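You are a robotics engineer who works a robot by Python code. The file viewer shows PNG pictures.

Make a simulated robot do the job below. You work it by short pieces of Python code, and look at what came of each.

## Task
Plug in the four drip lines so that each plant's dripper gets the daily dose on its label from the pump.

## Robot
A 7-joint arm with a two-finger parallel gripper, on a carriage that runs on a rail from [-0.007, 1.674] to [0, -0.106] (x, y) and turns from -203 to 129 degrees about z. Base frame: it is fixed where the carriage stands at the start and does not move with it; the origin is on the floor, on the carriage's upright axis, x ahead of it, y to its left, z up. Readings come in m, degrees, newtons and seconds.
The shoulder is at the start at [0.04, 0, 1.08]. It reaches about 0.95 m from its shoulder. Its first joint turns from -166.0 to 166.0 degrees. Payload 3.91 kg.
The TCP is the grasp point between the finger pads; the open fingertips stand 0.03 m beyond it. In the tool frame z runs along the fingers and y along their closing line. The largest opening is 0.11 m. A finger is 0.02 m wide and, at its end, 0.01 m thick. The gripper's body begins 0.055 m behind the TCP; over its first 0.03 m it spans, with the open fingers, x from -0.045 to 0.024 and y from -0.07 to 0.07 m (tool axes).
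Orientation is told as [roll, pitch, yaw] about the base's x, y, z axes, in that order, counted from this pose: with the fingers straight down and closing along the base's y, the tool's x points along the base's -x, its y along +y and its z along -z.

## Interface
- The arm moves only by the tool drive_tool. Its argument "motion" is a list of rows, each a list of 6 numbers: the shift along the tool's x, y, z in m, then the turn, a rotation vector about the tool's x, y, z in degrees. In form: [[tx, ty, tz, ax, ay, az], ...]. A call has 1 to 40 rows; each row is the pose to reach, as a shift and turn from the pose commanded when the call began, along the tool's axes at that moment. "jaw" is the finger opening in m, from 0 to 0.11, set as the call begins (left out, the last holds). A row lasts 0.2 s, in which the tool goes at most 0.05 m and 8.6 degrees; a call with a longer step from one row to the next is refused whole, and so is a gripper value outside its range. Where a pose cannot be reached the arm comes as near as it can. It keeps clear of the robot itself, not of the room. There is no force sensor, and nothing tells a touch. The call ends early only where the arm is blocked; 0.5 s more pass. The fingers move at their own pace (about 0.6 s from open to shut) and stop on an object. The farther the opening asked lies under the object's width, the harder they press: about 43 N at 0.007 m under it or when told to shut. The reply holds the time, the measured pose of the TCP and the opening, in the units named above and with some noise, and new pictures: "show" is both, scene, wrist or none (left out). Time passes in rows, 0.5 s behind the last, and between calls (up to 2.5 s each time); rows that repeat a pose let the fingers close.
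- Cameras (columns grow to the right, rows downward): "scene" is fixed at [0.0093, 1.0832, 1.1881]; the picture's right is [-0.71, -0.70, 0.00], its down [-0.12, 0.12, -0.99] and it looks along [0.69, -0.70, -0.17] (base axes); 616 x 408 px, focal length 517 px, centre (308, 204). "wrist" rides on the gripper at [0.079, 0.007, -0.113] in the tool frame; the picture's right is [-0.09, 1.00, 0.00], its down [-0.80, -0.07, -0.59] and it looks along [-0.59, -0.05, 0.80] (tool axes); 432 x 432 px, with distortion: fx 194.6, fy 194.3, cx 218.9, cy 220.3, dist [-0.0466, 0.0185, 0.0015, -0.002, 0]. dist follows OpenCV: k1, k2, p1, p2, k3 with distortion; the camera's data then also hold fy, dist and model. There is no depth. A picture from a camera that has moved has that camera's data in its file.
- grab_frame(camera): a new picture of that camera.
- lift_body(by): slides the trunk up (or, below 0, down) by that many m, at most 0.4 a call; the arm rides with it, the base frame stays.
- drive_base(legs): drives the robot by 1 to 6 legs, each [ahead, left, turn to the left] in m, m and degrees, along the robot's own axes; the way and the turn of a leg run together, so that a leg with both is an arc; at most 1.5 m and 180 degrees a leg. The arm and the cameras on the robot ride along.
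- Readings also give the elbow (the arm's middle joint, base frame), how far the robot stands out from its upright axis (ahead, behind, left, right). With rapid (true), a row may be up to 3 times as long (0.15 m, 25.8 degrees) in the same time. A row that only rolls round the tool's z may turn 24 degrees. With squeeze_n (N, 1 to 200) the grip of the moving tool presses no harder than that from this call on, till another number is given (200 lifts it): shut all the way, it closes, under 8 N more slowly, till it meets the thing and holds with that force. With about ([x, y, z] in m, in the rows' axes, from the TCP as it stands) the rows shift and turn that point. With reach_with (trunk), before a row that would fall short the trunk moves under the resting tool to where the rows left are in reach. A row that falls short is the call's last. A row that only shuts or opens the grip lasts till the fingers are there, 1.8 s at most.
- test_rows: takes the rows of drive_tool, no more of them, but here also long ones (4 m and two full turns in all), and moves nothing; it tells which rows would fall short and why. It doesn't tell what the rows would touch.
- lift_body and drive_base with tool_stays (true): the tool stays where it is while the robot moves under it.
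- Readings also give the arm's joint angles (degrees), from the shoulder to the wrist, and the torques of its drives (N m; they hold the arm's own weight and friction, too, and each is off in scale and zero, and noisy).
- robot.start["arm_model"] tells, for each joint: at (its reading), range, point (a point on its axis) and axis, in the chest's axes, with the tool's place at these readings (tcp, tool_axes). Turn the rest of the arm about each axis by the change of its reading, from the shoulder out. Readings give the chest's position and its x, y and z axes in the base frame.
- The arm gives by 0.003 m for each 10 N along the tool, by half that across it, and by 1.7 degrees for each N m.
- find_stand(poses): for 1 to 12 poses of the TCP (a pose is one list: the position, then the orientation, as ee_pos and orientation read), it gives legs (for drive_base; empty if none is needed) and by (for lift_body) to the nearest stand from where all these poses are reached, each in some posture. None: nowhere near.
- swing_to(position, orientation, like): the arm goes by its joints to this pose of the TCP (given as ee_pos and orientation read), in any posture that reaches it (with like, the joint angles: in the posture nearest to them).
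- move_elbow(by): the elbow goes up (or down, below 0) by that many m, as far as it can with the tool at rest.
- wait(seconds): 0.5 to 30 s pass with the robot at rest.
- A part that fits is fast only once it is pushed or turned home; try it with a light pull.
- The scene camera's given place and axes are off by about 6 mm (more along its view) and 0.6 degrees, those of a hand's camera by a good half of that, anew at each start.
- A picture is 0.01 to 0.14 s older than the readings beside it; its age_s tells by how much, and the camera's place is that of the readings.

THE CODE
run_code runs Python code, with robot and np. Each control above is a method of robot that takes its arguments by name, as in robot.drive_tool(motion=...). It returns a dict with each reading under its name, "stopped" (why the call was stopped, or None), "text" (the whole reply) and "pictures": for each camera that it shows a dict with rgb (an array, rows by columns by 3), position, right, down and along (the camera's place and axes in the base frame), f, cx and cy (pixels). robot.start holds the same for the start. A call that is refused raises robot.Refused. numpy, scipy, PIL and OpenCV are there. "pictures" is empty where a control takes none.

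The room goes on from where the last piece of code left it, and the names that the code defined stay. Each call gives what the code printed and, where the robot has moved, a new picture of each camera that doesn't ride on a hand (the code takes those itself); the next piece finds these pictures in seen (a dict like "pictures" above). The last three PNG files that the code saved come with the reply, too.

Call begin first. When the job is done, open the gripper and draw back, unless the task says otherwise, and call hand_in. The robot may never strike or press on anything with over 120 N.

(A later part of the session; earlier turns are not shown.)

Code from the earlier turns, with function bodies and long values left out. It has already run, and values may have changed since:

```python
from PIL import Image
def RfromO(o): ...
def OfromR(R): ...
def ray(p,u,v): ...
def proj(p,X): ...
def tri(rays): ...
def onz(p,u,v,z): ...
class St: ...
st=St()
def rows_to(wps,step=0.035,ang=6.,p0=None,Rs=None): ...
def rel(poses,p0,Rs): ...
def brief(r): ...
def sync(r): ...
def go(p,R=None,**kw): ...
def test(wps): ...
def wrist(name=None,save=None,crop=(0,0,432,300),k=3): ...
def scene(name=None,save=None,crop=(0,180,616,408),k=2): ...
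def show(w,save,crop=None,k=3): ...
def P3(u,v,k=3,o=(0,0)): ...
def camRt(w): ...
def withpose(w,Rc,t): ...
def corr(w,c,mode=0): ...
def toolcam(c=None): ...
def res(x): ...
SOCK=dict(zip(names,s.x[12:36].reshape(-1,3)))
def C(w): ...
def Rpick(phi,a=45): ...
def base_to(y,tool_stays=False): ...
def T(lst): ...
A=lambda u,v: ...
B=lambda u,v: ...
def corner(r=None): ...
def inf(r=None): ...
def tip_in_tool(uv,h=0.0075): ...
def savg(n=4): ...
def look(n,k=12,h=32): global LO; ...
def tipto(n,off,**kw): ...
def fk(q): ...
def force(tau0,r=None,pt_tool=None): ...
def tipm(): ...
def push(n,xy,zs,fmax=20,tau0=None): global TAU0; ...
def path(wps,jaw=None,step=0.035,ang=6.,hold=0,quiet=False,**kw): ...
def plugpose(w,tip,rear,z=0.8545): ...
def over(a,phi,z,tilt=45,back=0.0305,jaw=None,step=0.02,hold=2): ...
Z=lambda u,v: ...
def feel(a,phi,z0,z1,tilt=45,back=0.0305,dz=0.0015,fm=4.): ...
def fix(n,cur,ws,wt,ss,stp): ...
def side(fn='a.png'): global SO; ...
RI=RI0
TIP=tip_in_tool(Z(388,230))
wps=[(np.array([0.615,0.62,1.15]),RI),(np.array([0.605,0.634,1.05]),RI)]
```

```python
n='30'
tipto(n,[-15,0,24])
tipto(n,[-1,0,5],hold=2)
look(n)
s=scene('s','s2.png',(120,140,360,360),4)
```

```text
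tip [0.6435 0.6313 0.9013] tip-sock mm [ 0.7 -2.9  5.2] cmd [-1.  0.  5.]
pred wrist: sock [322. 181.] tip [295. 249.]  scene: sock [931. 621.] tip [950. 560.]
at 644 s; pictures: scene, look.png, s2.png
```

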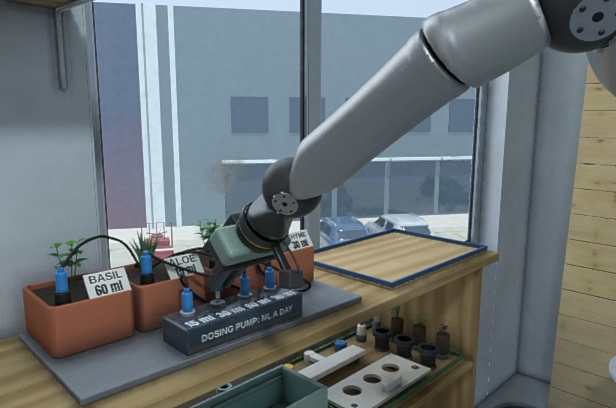

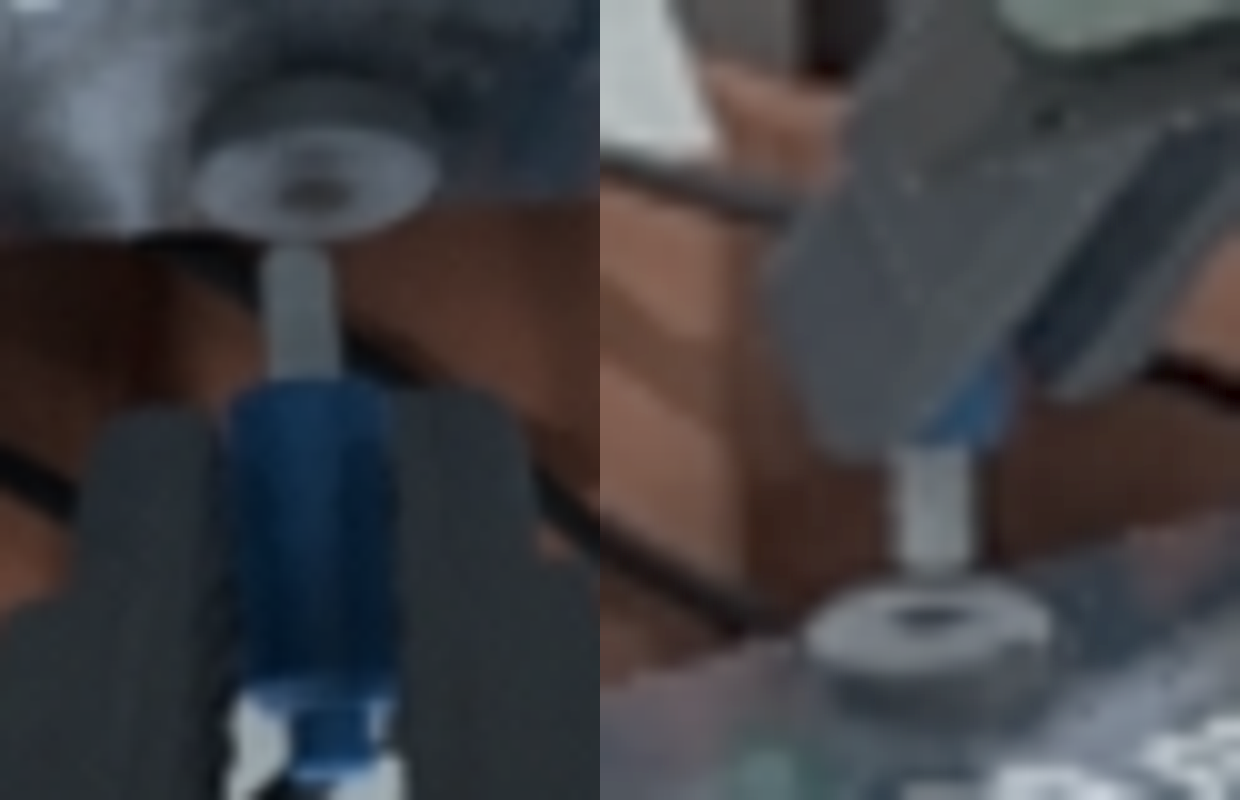

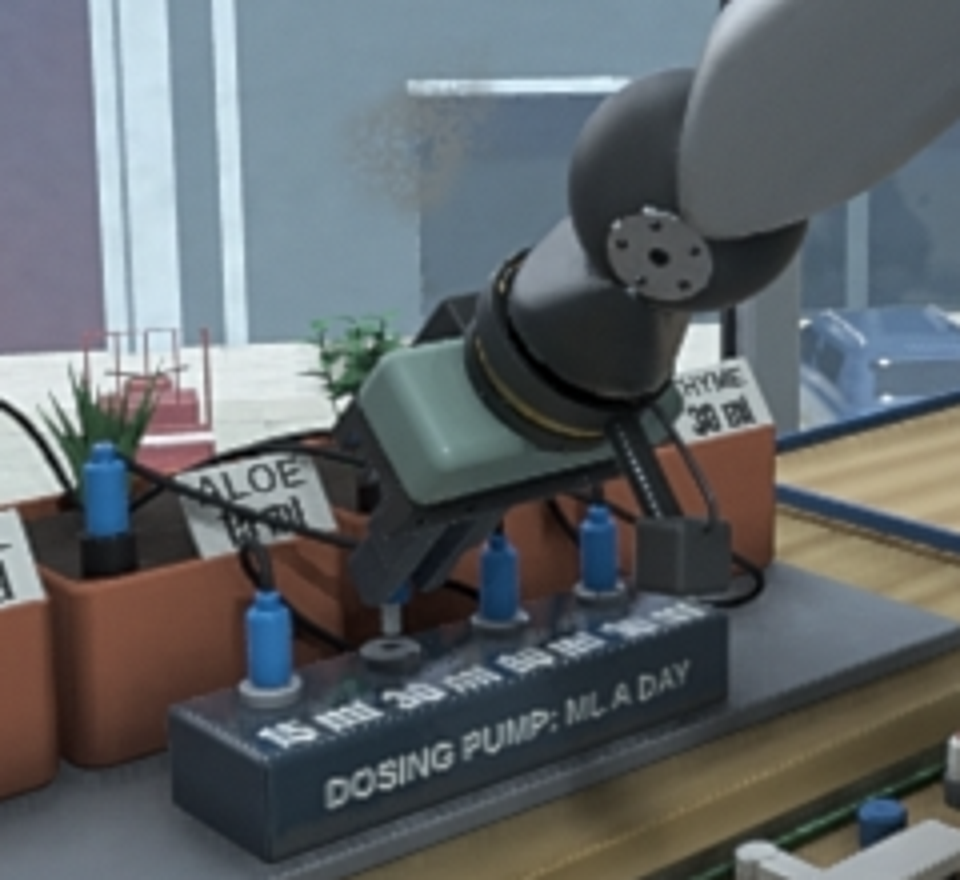

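```python
xy=fix(n,(-1,0),314,292,929,934); print(xy)
tipto(n,[*xy,3],hold=2)
look(n)
```

```text
err 1.83 -1.87
(np.float64(-2.8285927491328415), 1.865364850976362)
tip [0.6407 0.6331 0.8997] tip-sock mm [-2.1 -1.   3.6] cmd [-2.8  1.9  3. ]
pred wrist: sock [296. 220.] tip [295. 249.]  scene: sock [931. 621.] tip [952. 588.]
at 645 s; pictures: scene, look.png
```

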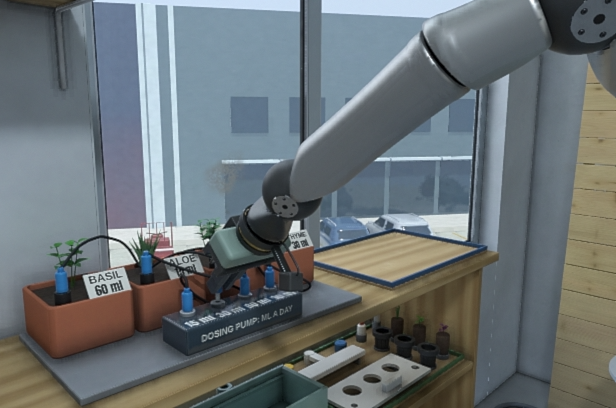

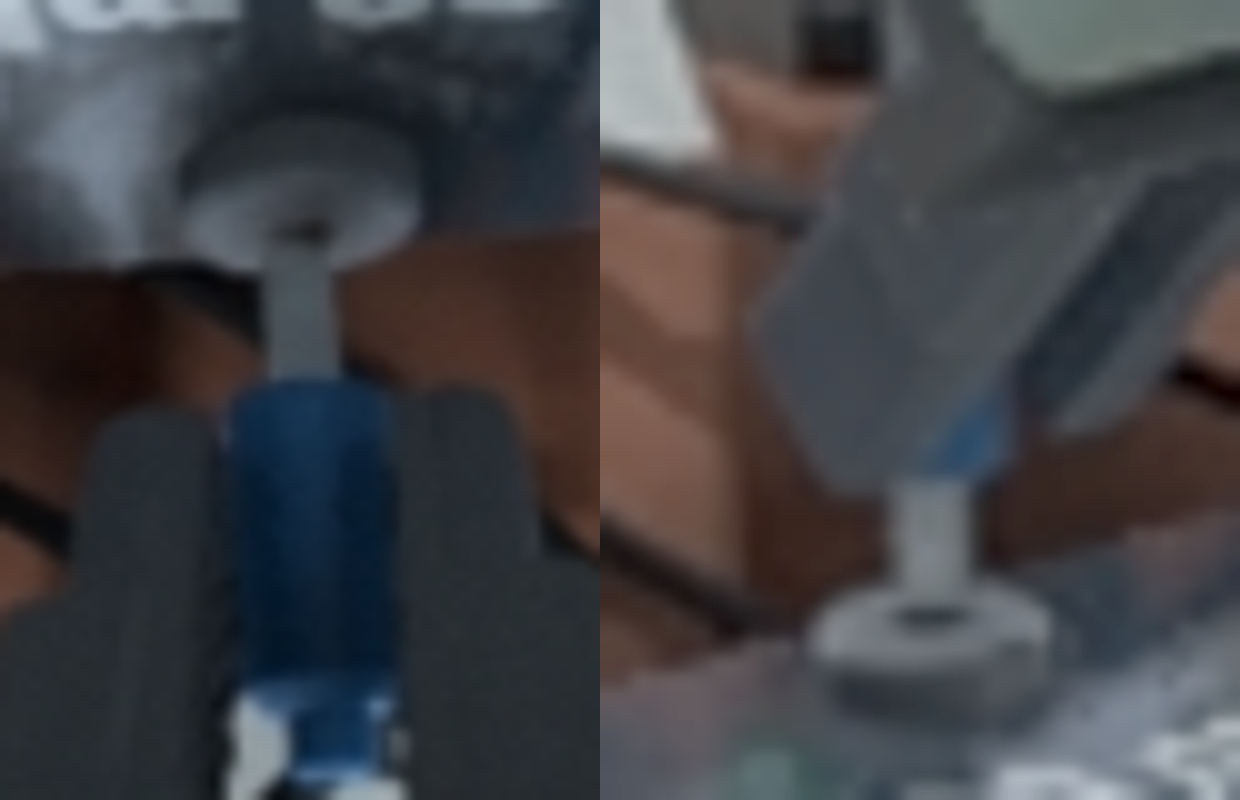

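```python
xy=fix(n,xy,301,294,930,933); print(xy)
tipto(n,[*xy,3],hold=1)
push(n,xy,[1,-1,-3,-5,-7],fmax=7)
look(n)
```

```text
err 0.36 -0.59
(np.float64(-3.183733093685426), 2.4588900308324773)
1 tip [-3.3 -0.2  1.6] F [-0.8 -0.5  0.5] [-0.3, -45.0, -0.1] 0.0133
-1 tip [-2.9  0.7 -0.4] F [ 0.7 -0.4  0.9] [-0.2, -45.3, -0.1] 0.0133
-3 tip [-1.5  1.2 -1.8] F [ 1.8 -1.7  2.4] [-0.3, -45.4, -0.1] 0.0133
-5 tip [-2.4 -0.  -3.3] F [ 0.1 -1.7  5.2] [-0.3, -45.4, -0.1] 0.0133
-7 tip [-1.4 -0.2 -5.2] F [ 1.  -1.1  3.4] [-0.3, -45.4, -0.1] 0.0133
tip [0.6413 0.6339 0.891 ] tip-sock mm [-1.4 -0.2 -5.2] cmd [-3.2  2.5 -7. ]
pred wrist: sock [291. 320.] tip [295. 249.]  scene: sock [931. 621.] tip [944. 675.]
at 648 s; pictures: scene, look.png
```

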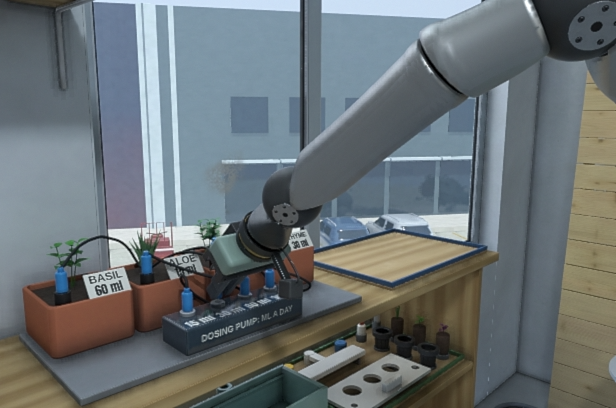

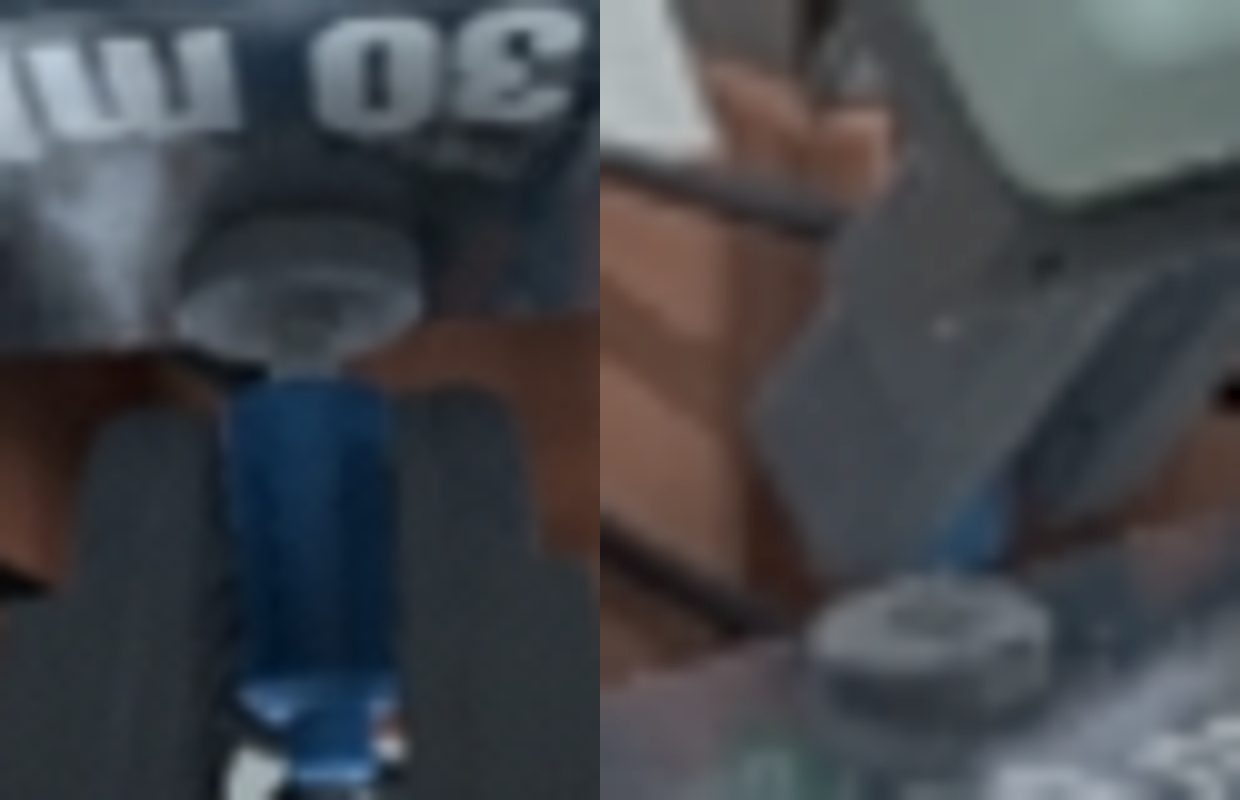

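```python
push(n,xy,[-9,-11,-13,-15,-17,-19,-21,-23],fmax=17,tau0=1)
look(n)
```

```text
-9 tip [-2.2 -0.7 -5.7] F [ 1.  -1.3  4.9] [-0.2, -45.4, -0.1] 0.0133
-11 tip [-2.9  0.9 -7.5] F [ 1.  -1.4  8. ] [-0.1, -45.6, -0.2] 0.0133
-13 tip [-2.   2.5 -8.8] F [ 1.5 -1.3 10.2] [-0.1, -45.6, -0.1] 0.0133
-15 tip [ -1.9  -0.9 -10.8] F [ 2.  -1.   8.8] [-0.2, -45.6, -0.1] 0.0133
-17 tip [ -1.9  -0.1 -12.8] F [ 2.4 -0.9  8.7] [-0.1, -45.6, -0.1] 0.0133
-19 tip [ -1.8  -0.  -12.8] F [ 0.4 -2.4 12.8] [-0.1, -45.7, -0.2] 0.0133
-21 tip [ -1.8  -0.  -12.9] F [ 2.9 -1.5 18.4] [0.1, -46.0, -0.4] 0.0133
tip [0.641  0.6342 0.8833] tip-sock mm [ -1.8  -0.  -12.9] cmd [ -3.2   2.5 -21. ]
pred wrist: sock [301. 398.] tip [295. 249.]  scene: sock [931. 621.] tip [946. 753.]
at 652 s; pictures: scene, look.png
```

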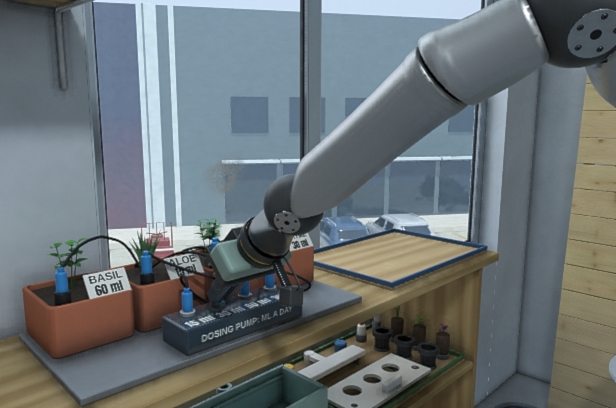

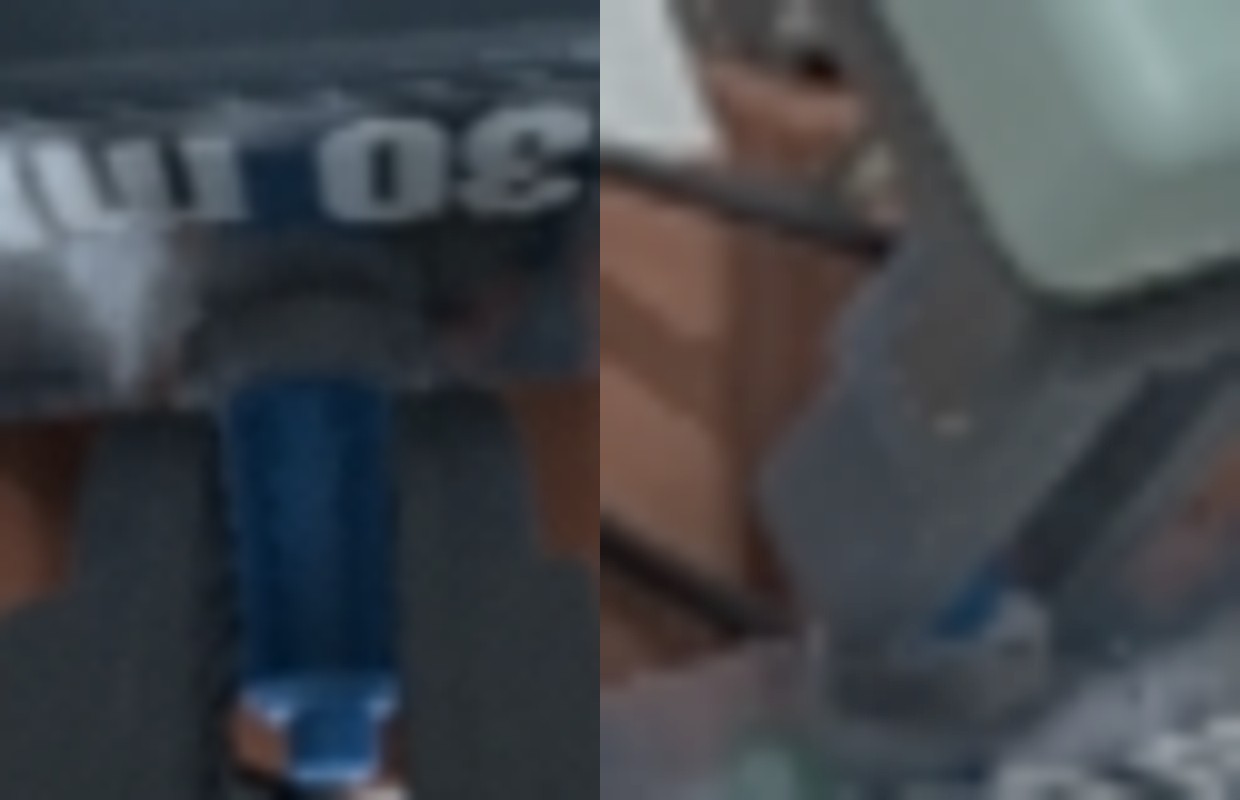

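```python
push(n,xy,[-17,-12,-9.5,-14,-19,-22,-18,-13.5],fmax=30,tau0=1)
look(n)
```

```text
-17 tip [ -1.9  -0.  -12.9] F [ 2.4 -1.  10.9] [0.0, -45.7, -0.2] 0.0133
-12 tip [ -1.9  -0.2 -12.8] F [ 2.2 -0.2 -0. ] [-0.2, -45.2, -0.1] 0.0133
-9.5 tip [ -2.1   0.  -12.8] F [-0.9 -1.8 -5.6] [-0.2, -44.7, 0.1] 0.0133
-14 tip [ -2.   -0.  -12.7] F [-1.3 -3.4  1.1] [-0.3, -45.1, -0.1] 0.0133
-19 tip [ -1.9  -0.  -12.9] F [ 3.4 -0.5  9.5] [0.1, -45.7, -0.1] 0.0133
-22 tip [ -1.7  -0.1 -12.8] F [ 2.7 -1.3 16.5] [0.2, -46.1, -0.4] 0.0133
-18 tip [ -1.9  -0.2 -12.9] F [ 0.6 -2.1 11.2] [-0.1, -45.7, -0.3] 0.0133
-13.5 tip [ -1.8  -0.1 -12.8] F [ 0.5 -1.2  1.6] [-0.1, -45.4, -0.1] 0.0133
tip [0.6409 0.6341 0.8834] tip-sock mm [ -1.8  -0.1 -12.8] cmd [ -3.2   2.5 -13.5]
pred wrist: sock [292. 395.] tip [295. 249.]  scene: sock [931. 621.] tip [947. 752.]
at 657 s; pictures: scene, look.png
```

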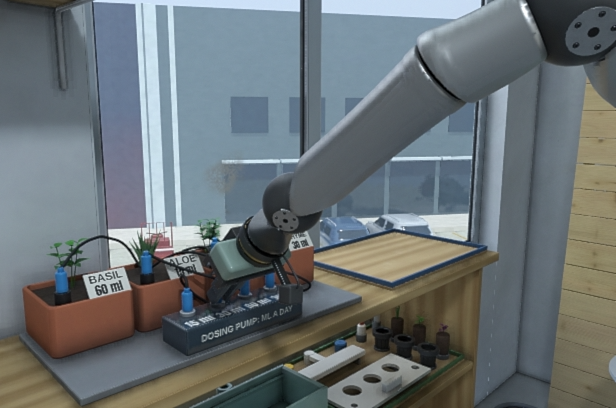

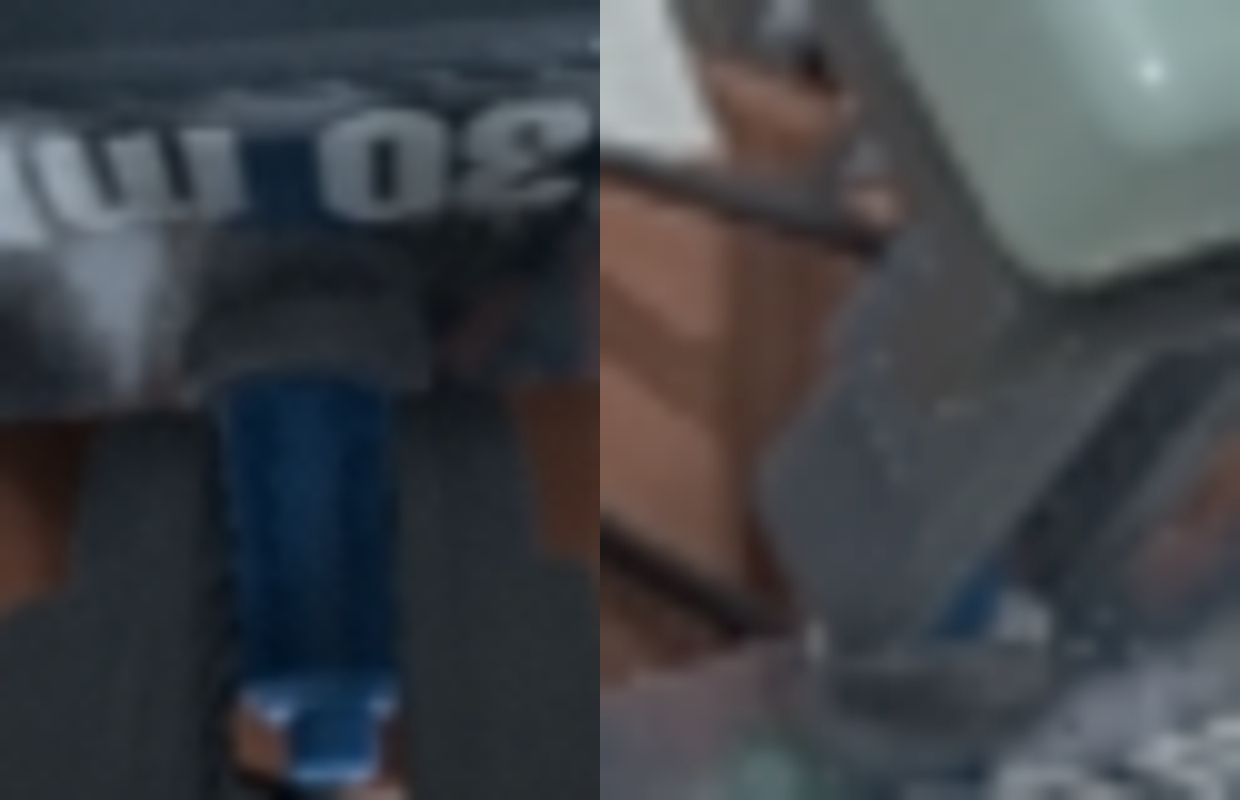

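```python
go(st.p,RI,jaw=0.026,hold=2)
go(st.p+np.array([-0.05,0,0.035]),RI,step=0.012)
w=wrist('k9','w1.png')
go(st.p+np.array([-0.03,0,0.06]),RI,step=0.015)
w=wrist('k10','w2.png')
s=scene('s','s2.png',(20,190,340,370),4)
```

```text
t 658.3 pos [0.6197, 0.6346, 0.9281] ori [-0.1, -45.3, -0.1] w 0.026 q [-69.2, 55.5, -44.4, 93.3, 12.5, 8.0, 39.1] stop None
t 660.0 pos [0.5688, 0.6333, 0.9633] ori [-0.1, -45.4, -0.2] w 0.026 q [-78.2, 49.7, -49.8, 101.9, 12.1, 8.6, 40.2] stop None
t 661.4 pos [0.5392, 0.6339, 1.021] ori [-0.1, -45.3, -0.2] w 0.026 q [-86.1, 43.6, -56.6, 105.1, 10.2, 13.8, 40.3] stop None
at 661 s; pictures: scene, w1.png, w2.png, s2.png
```

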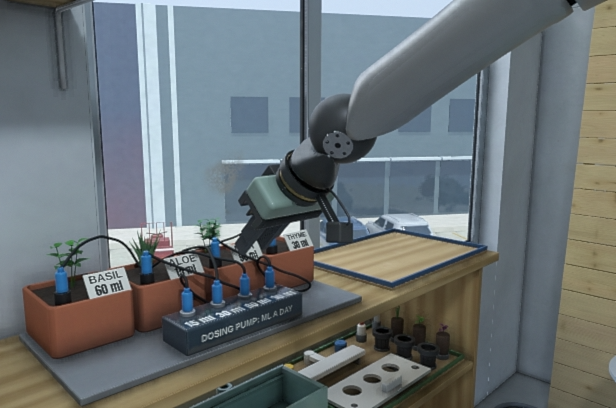

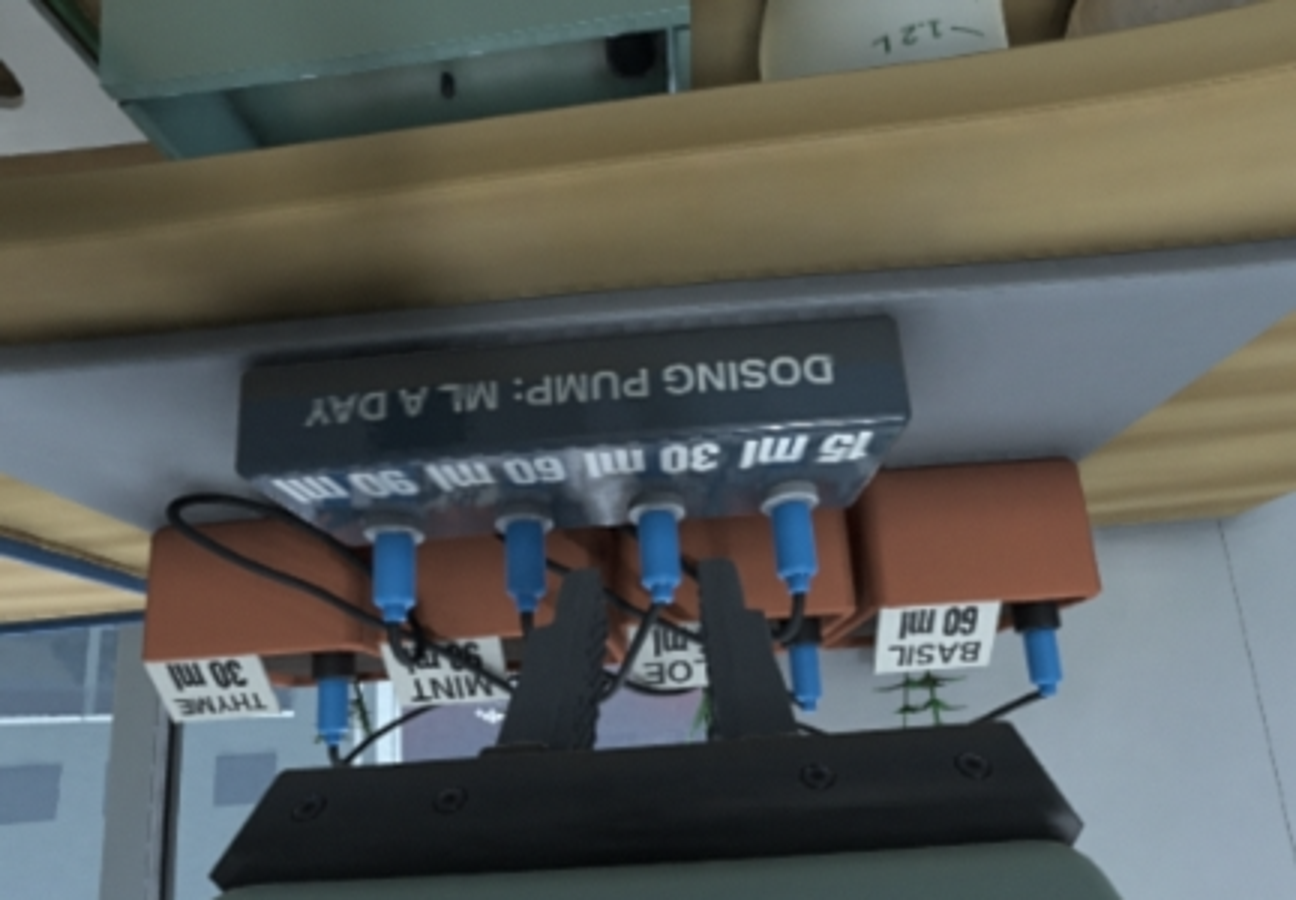

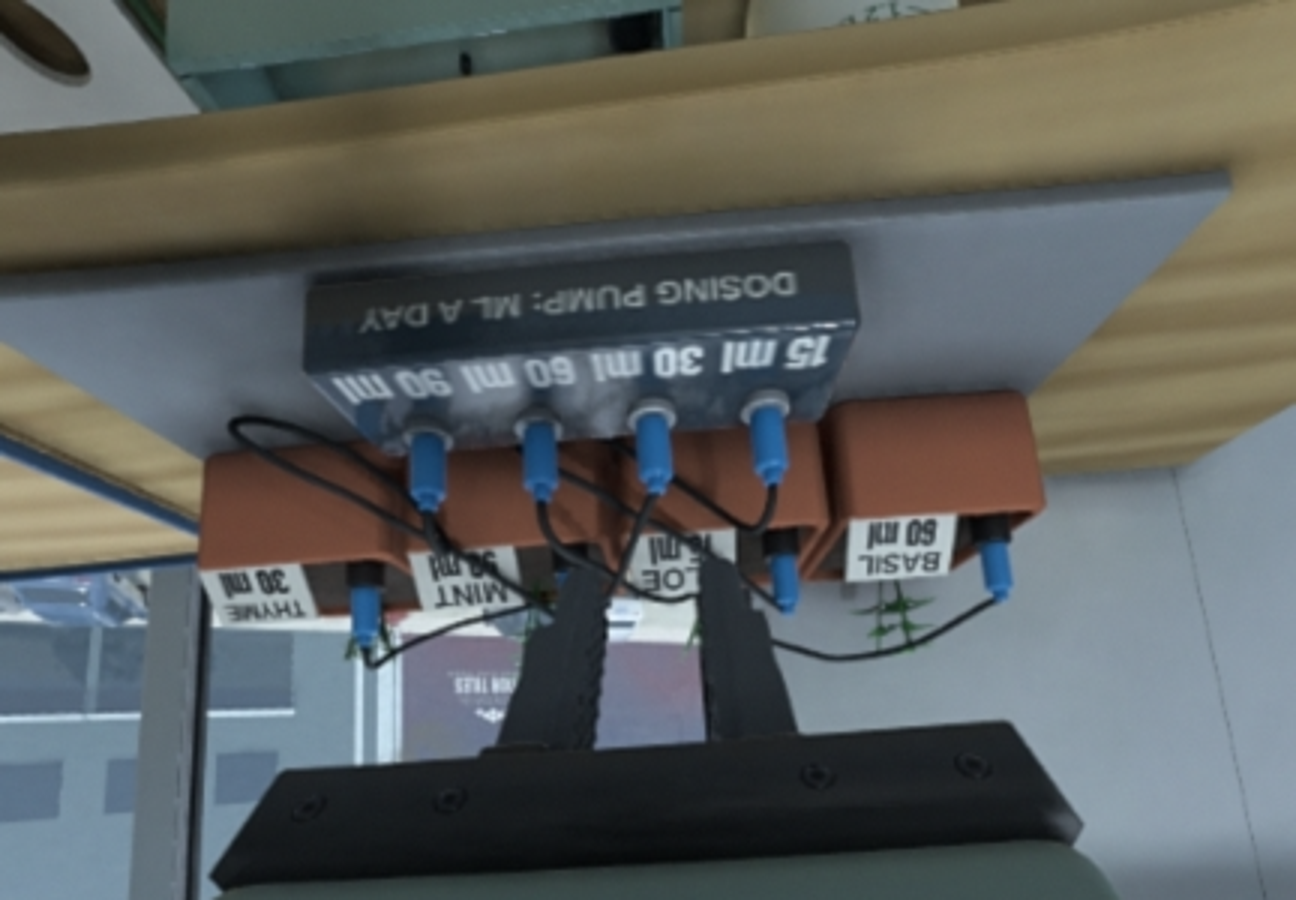

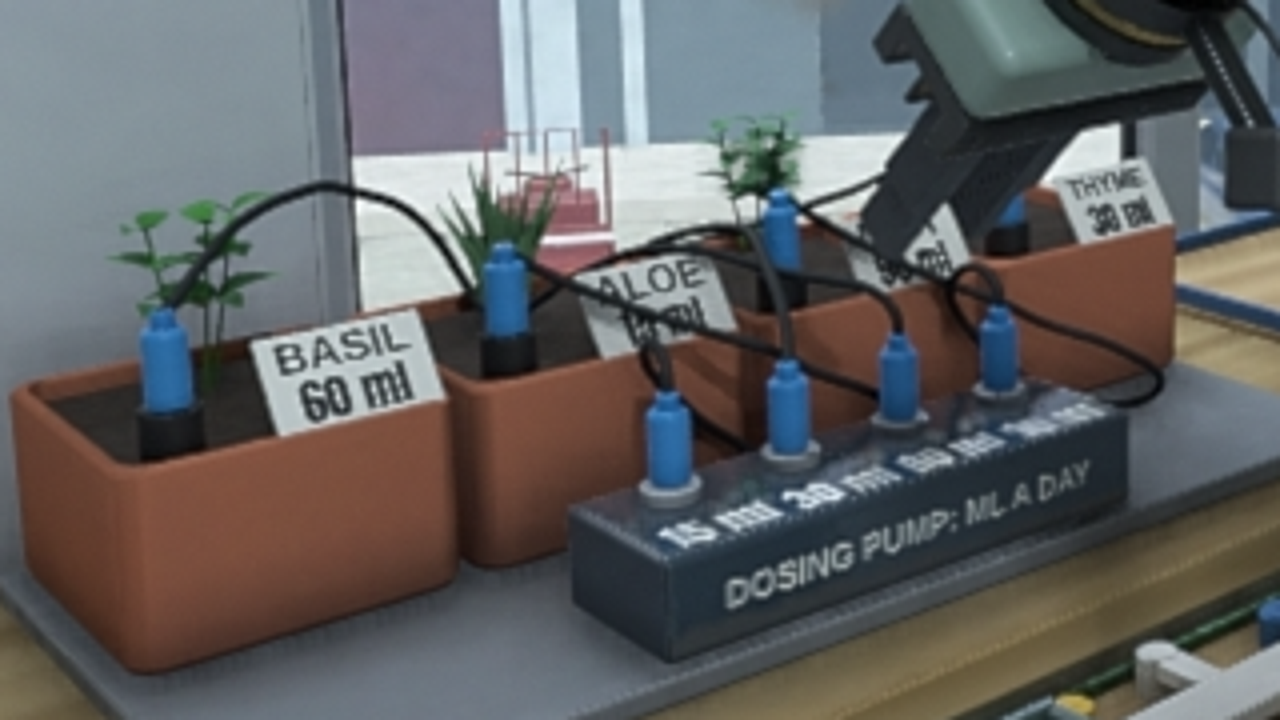

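```python
go(np.array([0.56,0.62,1.10]),RI,jaw=0.08,step=0.02)
wps=[(np.array([0.66,0.62,1.12]),RfromO([0,-30,0]))]
test(wps); path(wps,step=0.02,ang=5)
w=wrist('k11',None)
Image.fromarray(w['rgb']).crop((0,0,432,270)).rotate(180).resize((1296,810),Image.BICUBIC).save('top.png')
```

```text
t 662.9 pos [0.5608, 0.6167, 1.0997] ori [-0.1, -45.3, -0.1] w 0.0804 q [-84.8, 36.5, -59.5, 100.5, 6.8, 21.7, 36.2] stop None
every row is in reach
t 664.5 pos [0.6598, 0.6168, 1.1198] ori [0.1, -30.0, -0.1] w 0.0804 q [-55.2, 43.0, -40.5, 68.3, 15.8, 49.4, 22.3] stop None
at 664 s; pictures: scene, top.png
```

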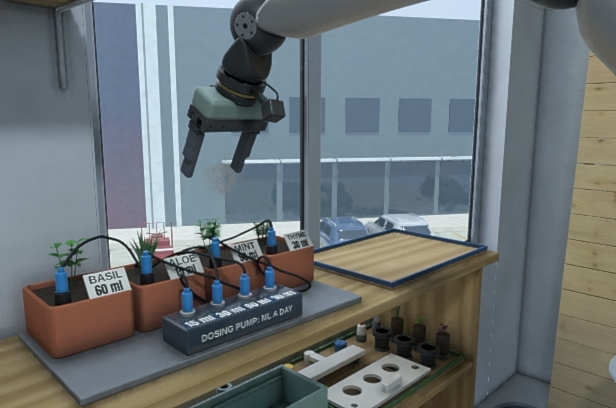

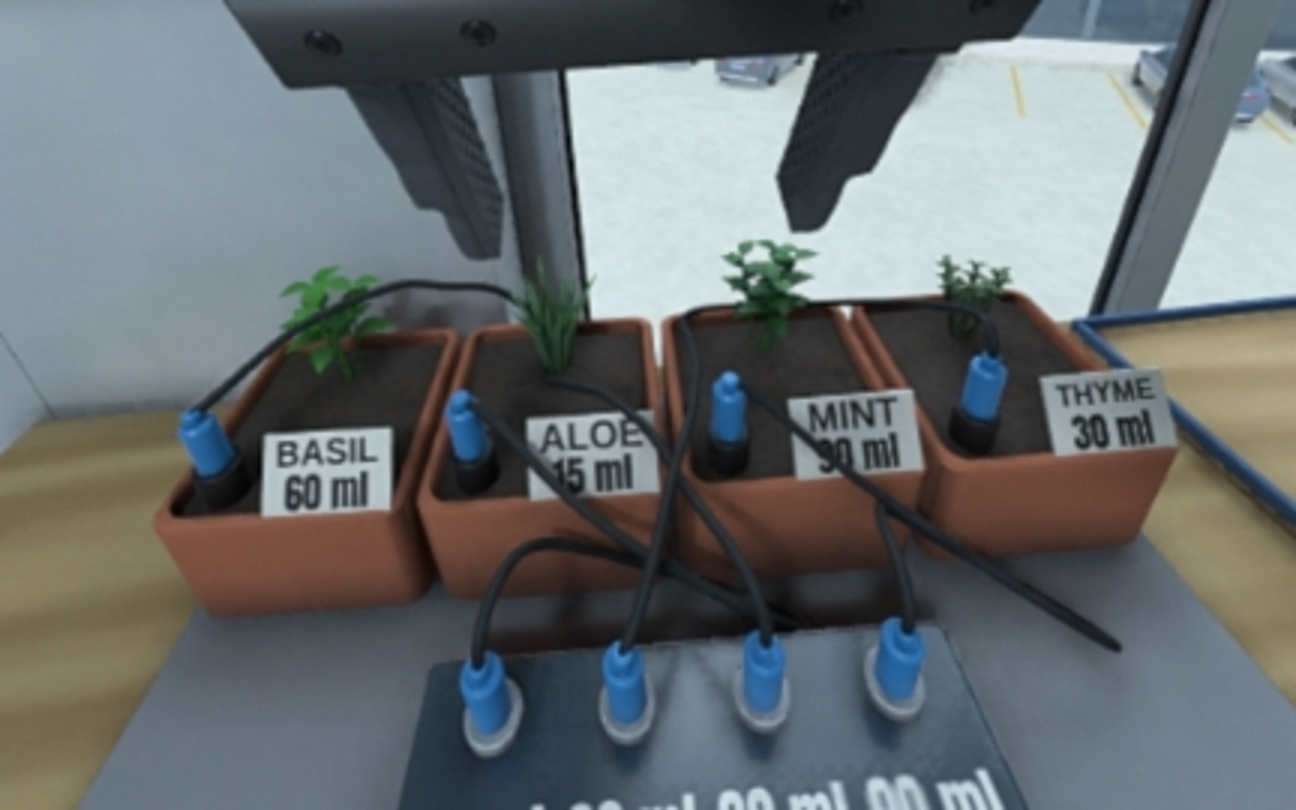

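```python
wps=[(np.array([0.55,0.52,1.20]),RfromO([0,-30,0])),(np.array([0.47,0.35,1.22]),RfromO([0,-20,0]))]
test(wps); path(wps,step=0.025,ang=5)
robot.wait(seconds=5)
s=savg()
Image.fromarray(s['rgb']).crop((10,200,370,390)).resize((1440,760),Image.BICUBIC).save('final.png')
Image.fromarray(robot.start['pictures']['scene']['rgb']).save('start.png')
```

```text
every row is in reach
t 667.9 pos [0.4707, 0.3469, 1.2191] ori [0.1, -20.3, -0.1] w 0.0804 q [-72.9, -8.6, -56.0, 108.9, -14.9, 57.0, 22.0] stop None
at 673 s; pictures: scene, final.png, start.png
```

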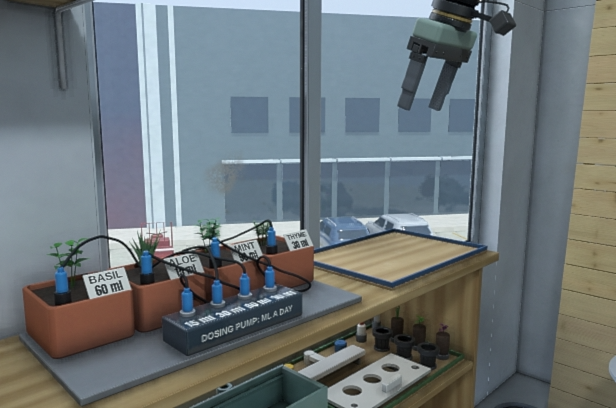

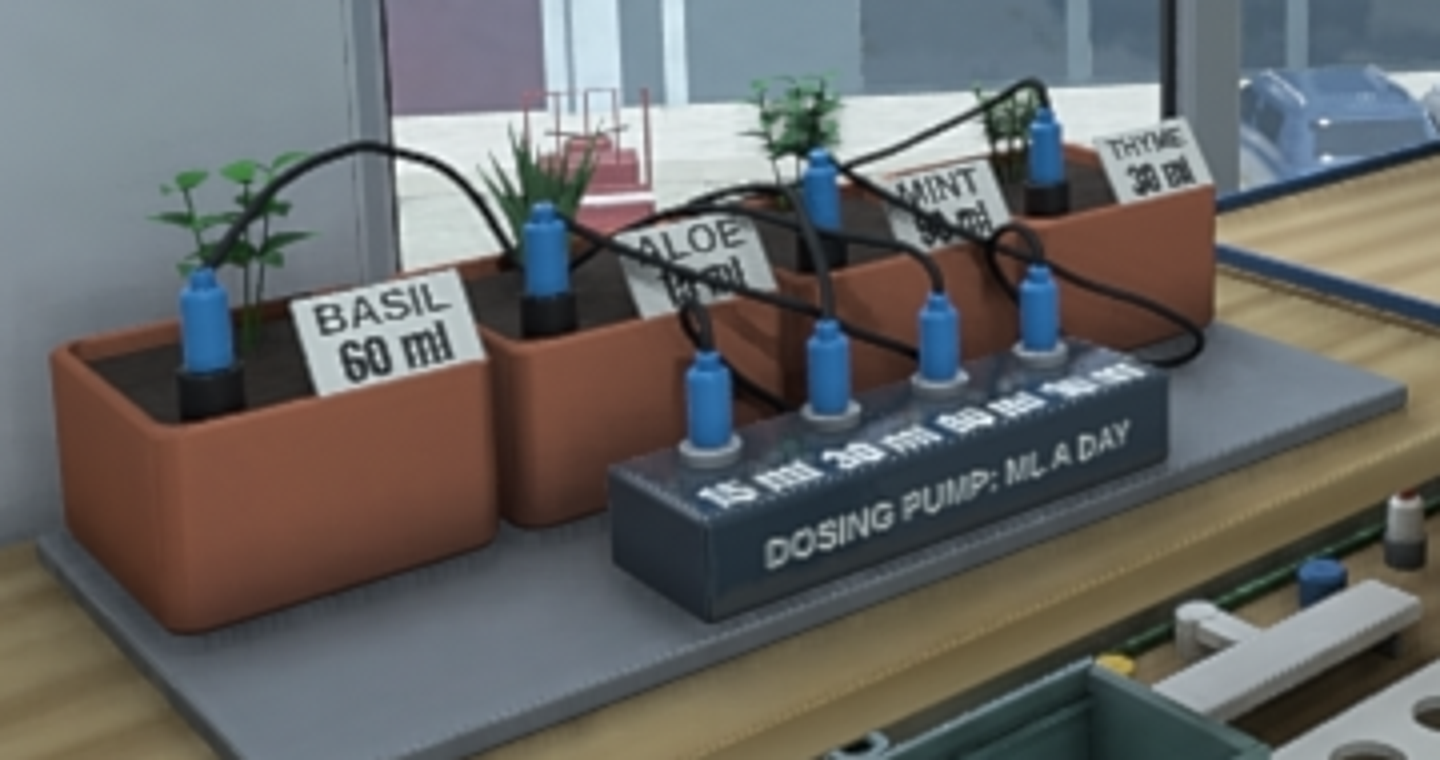

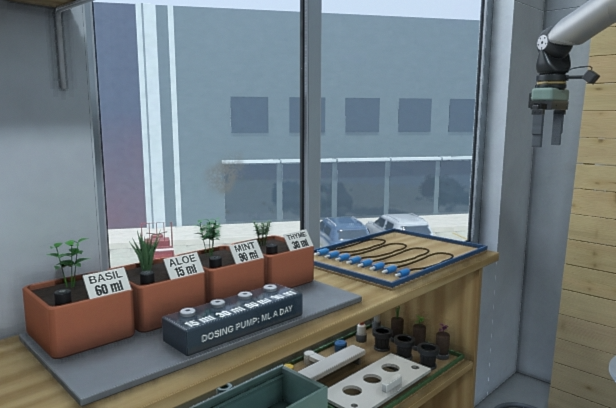

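Request:
hand_in()

```text
Handed in.
```

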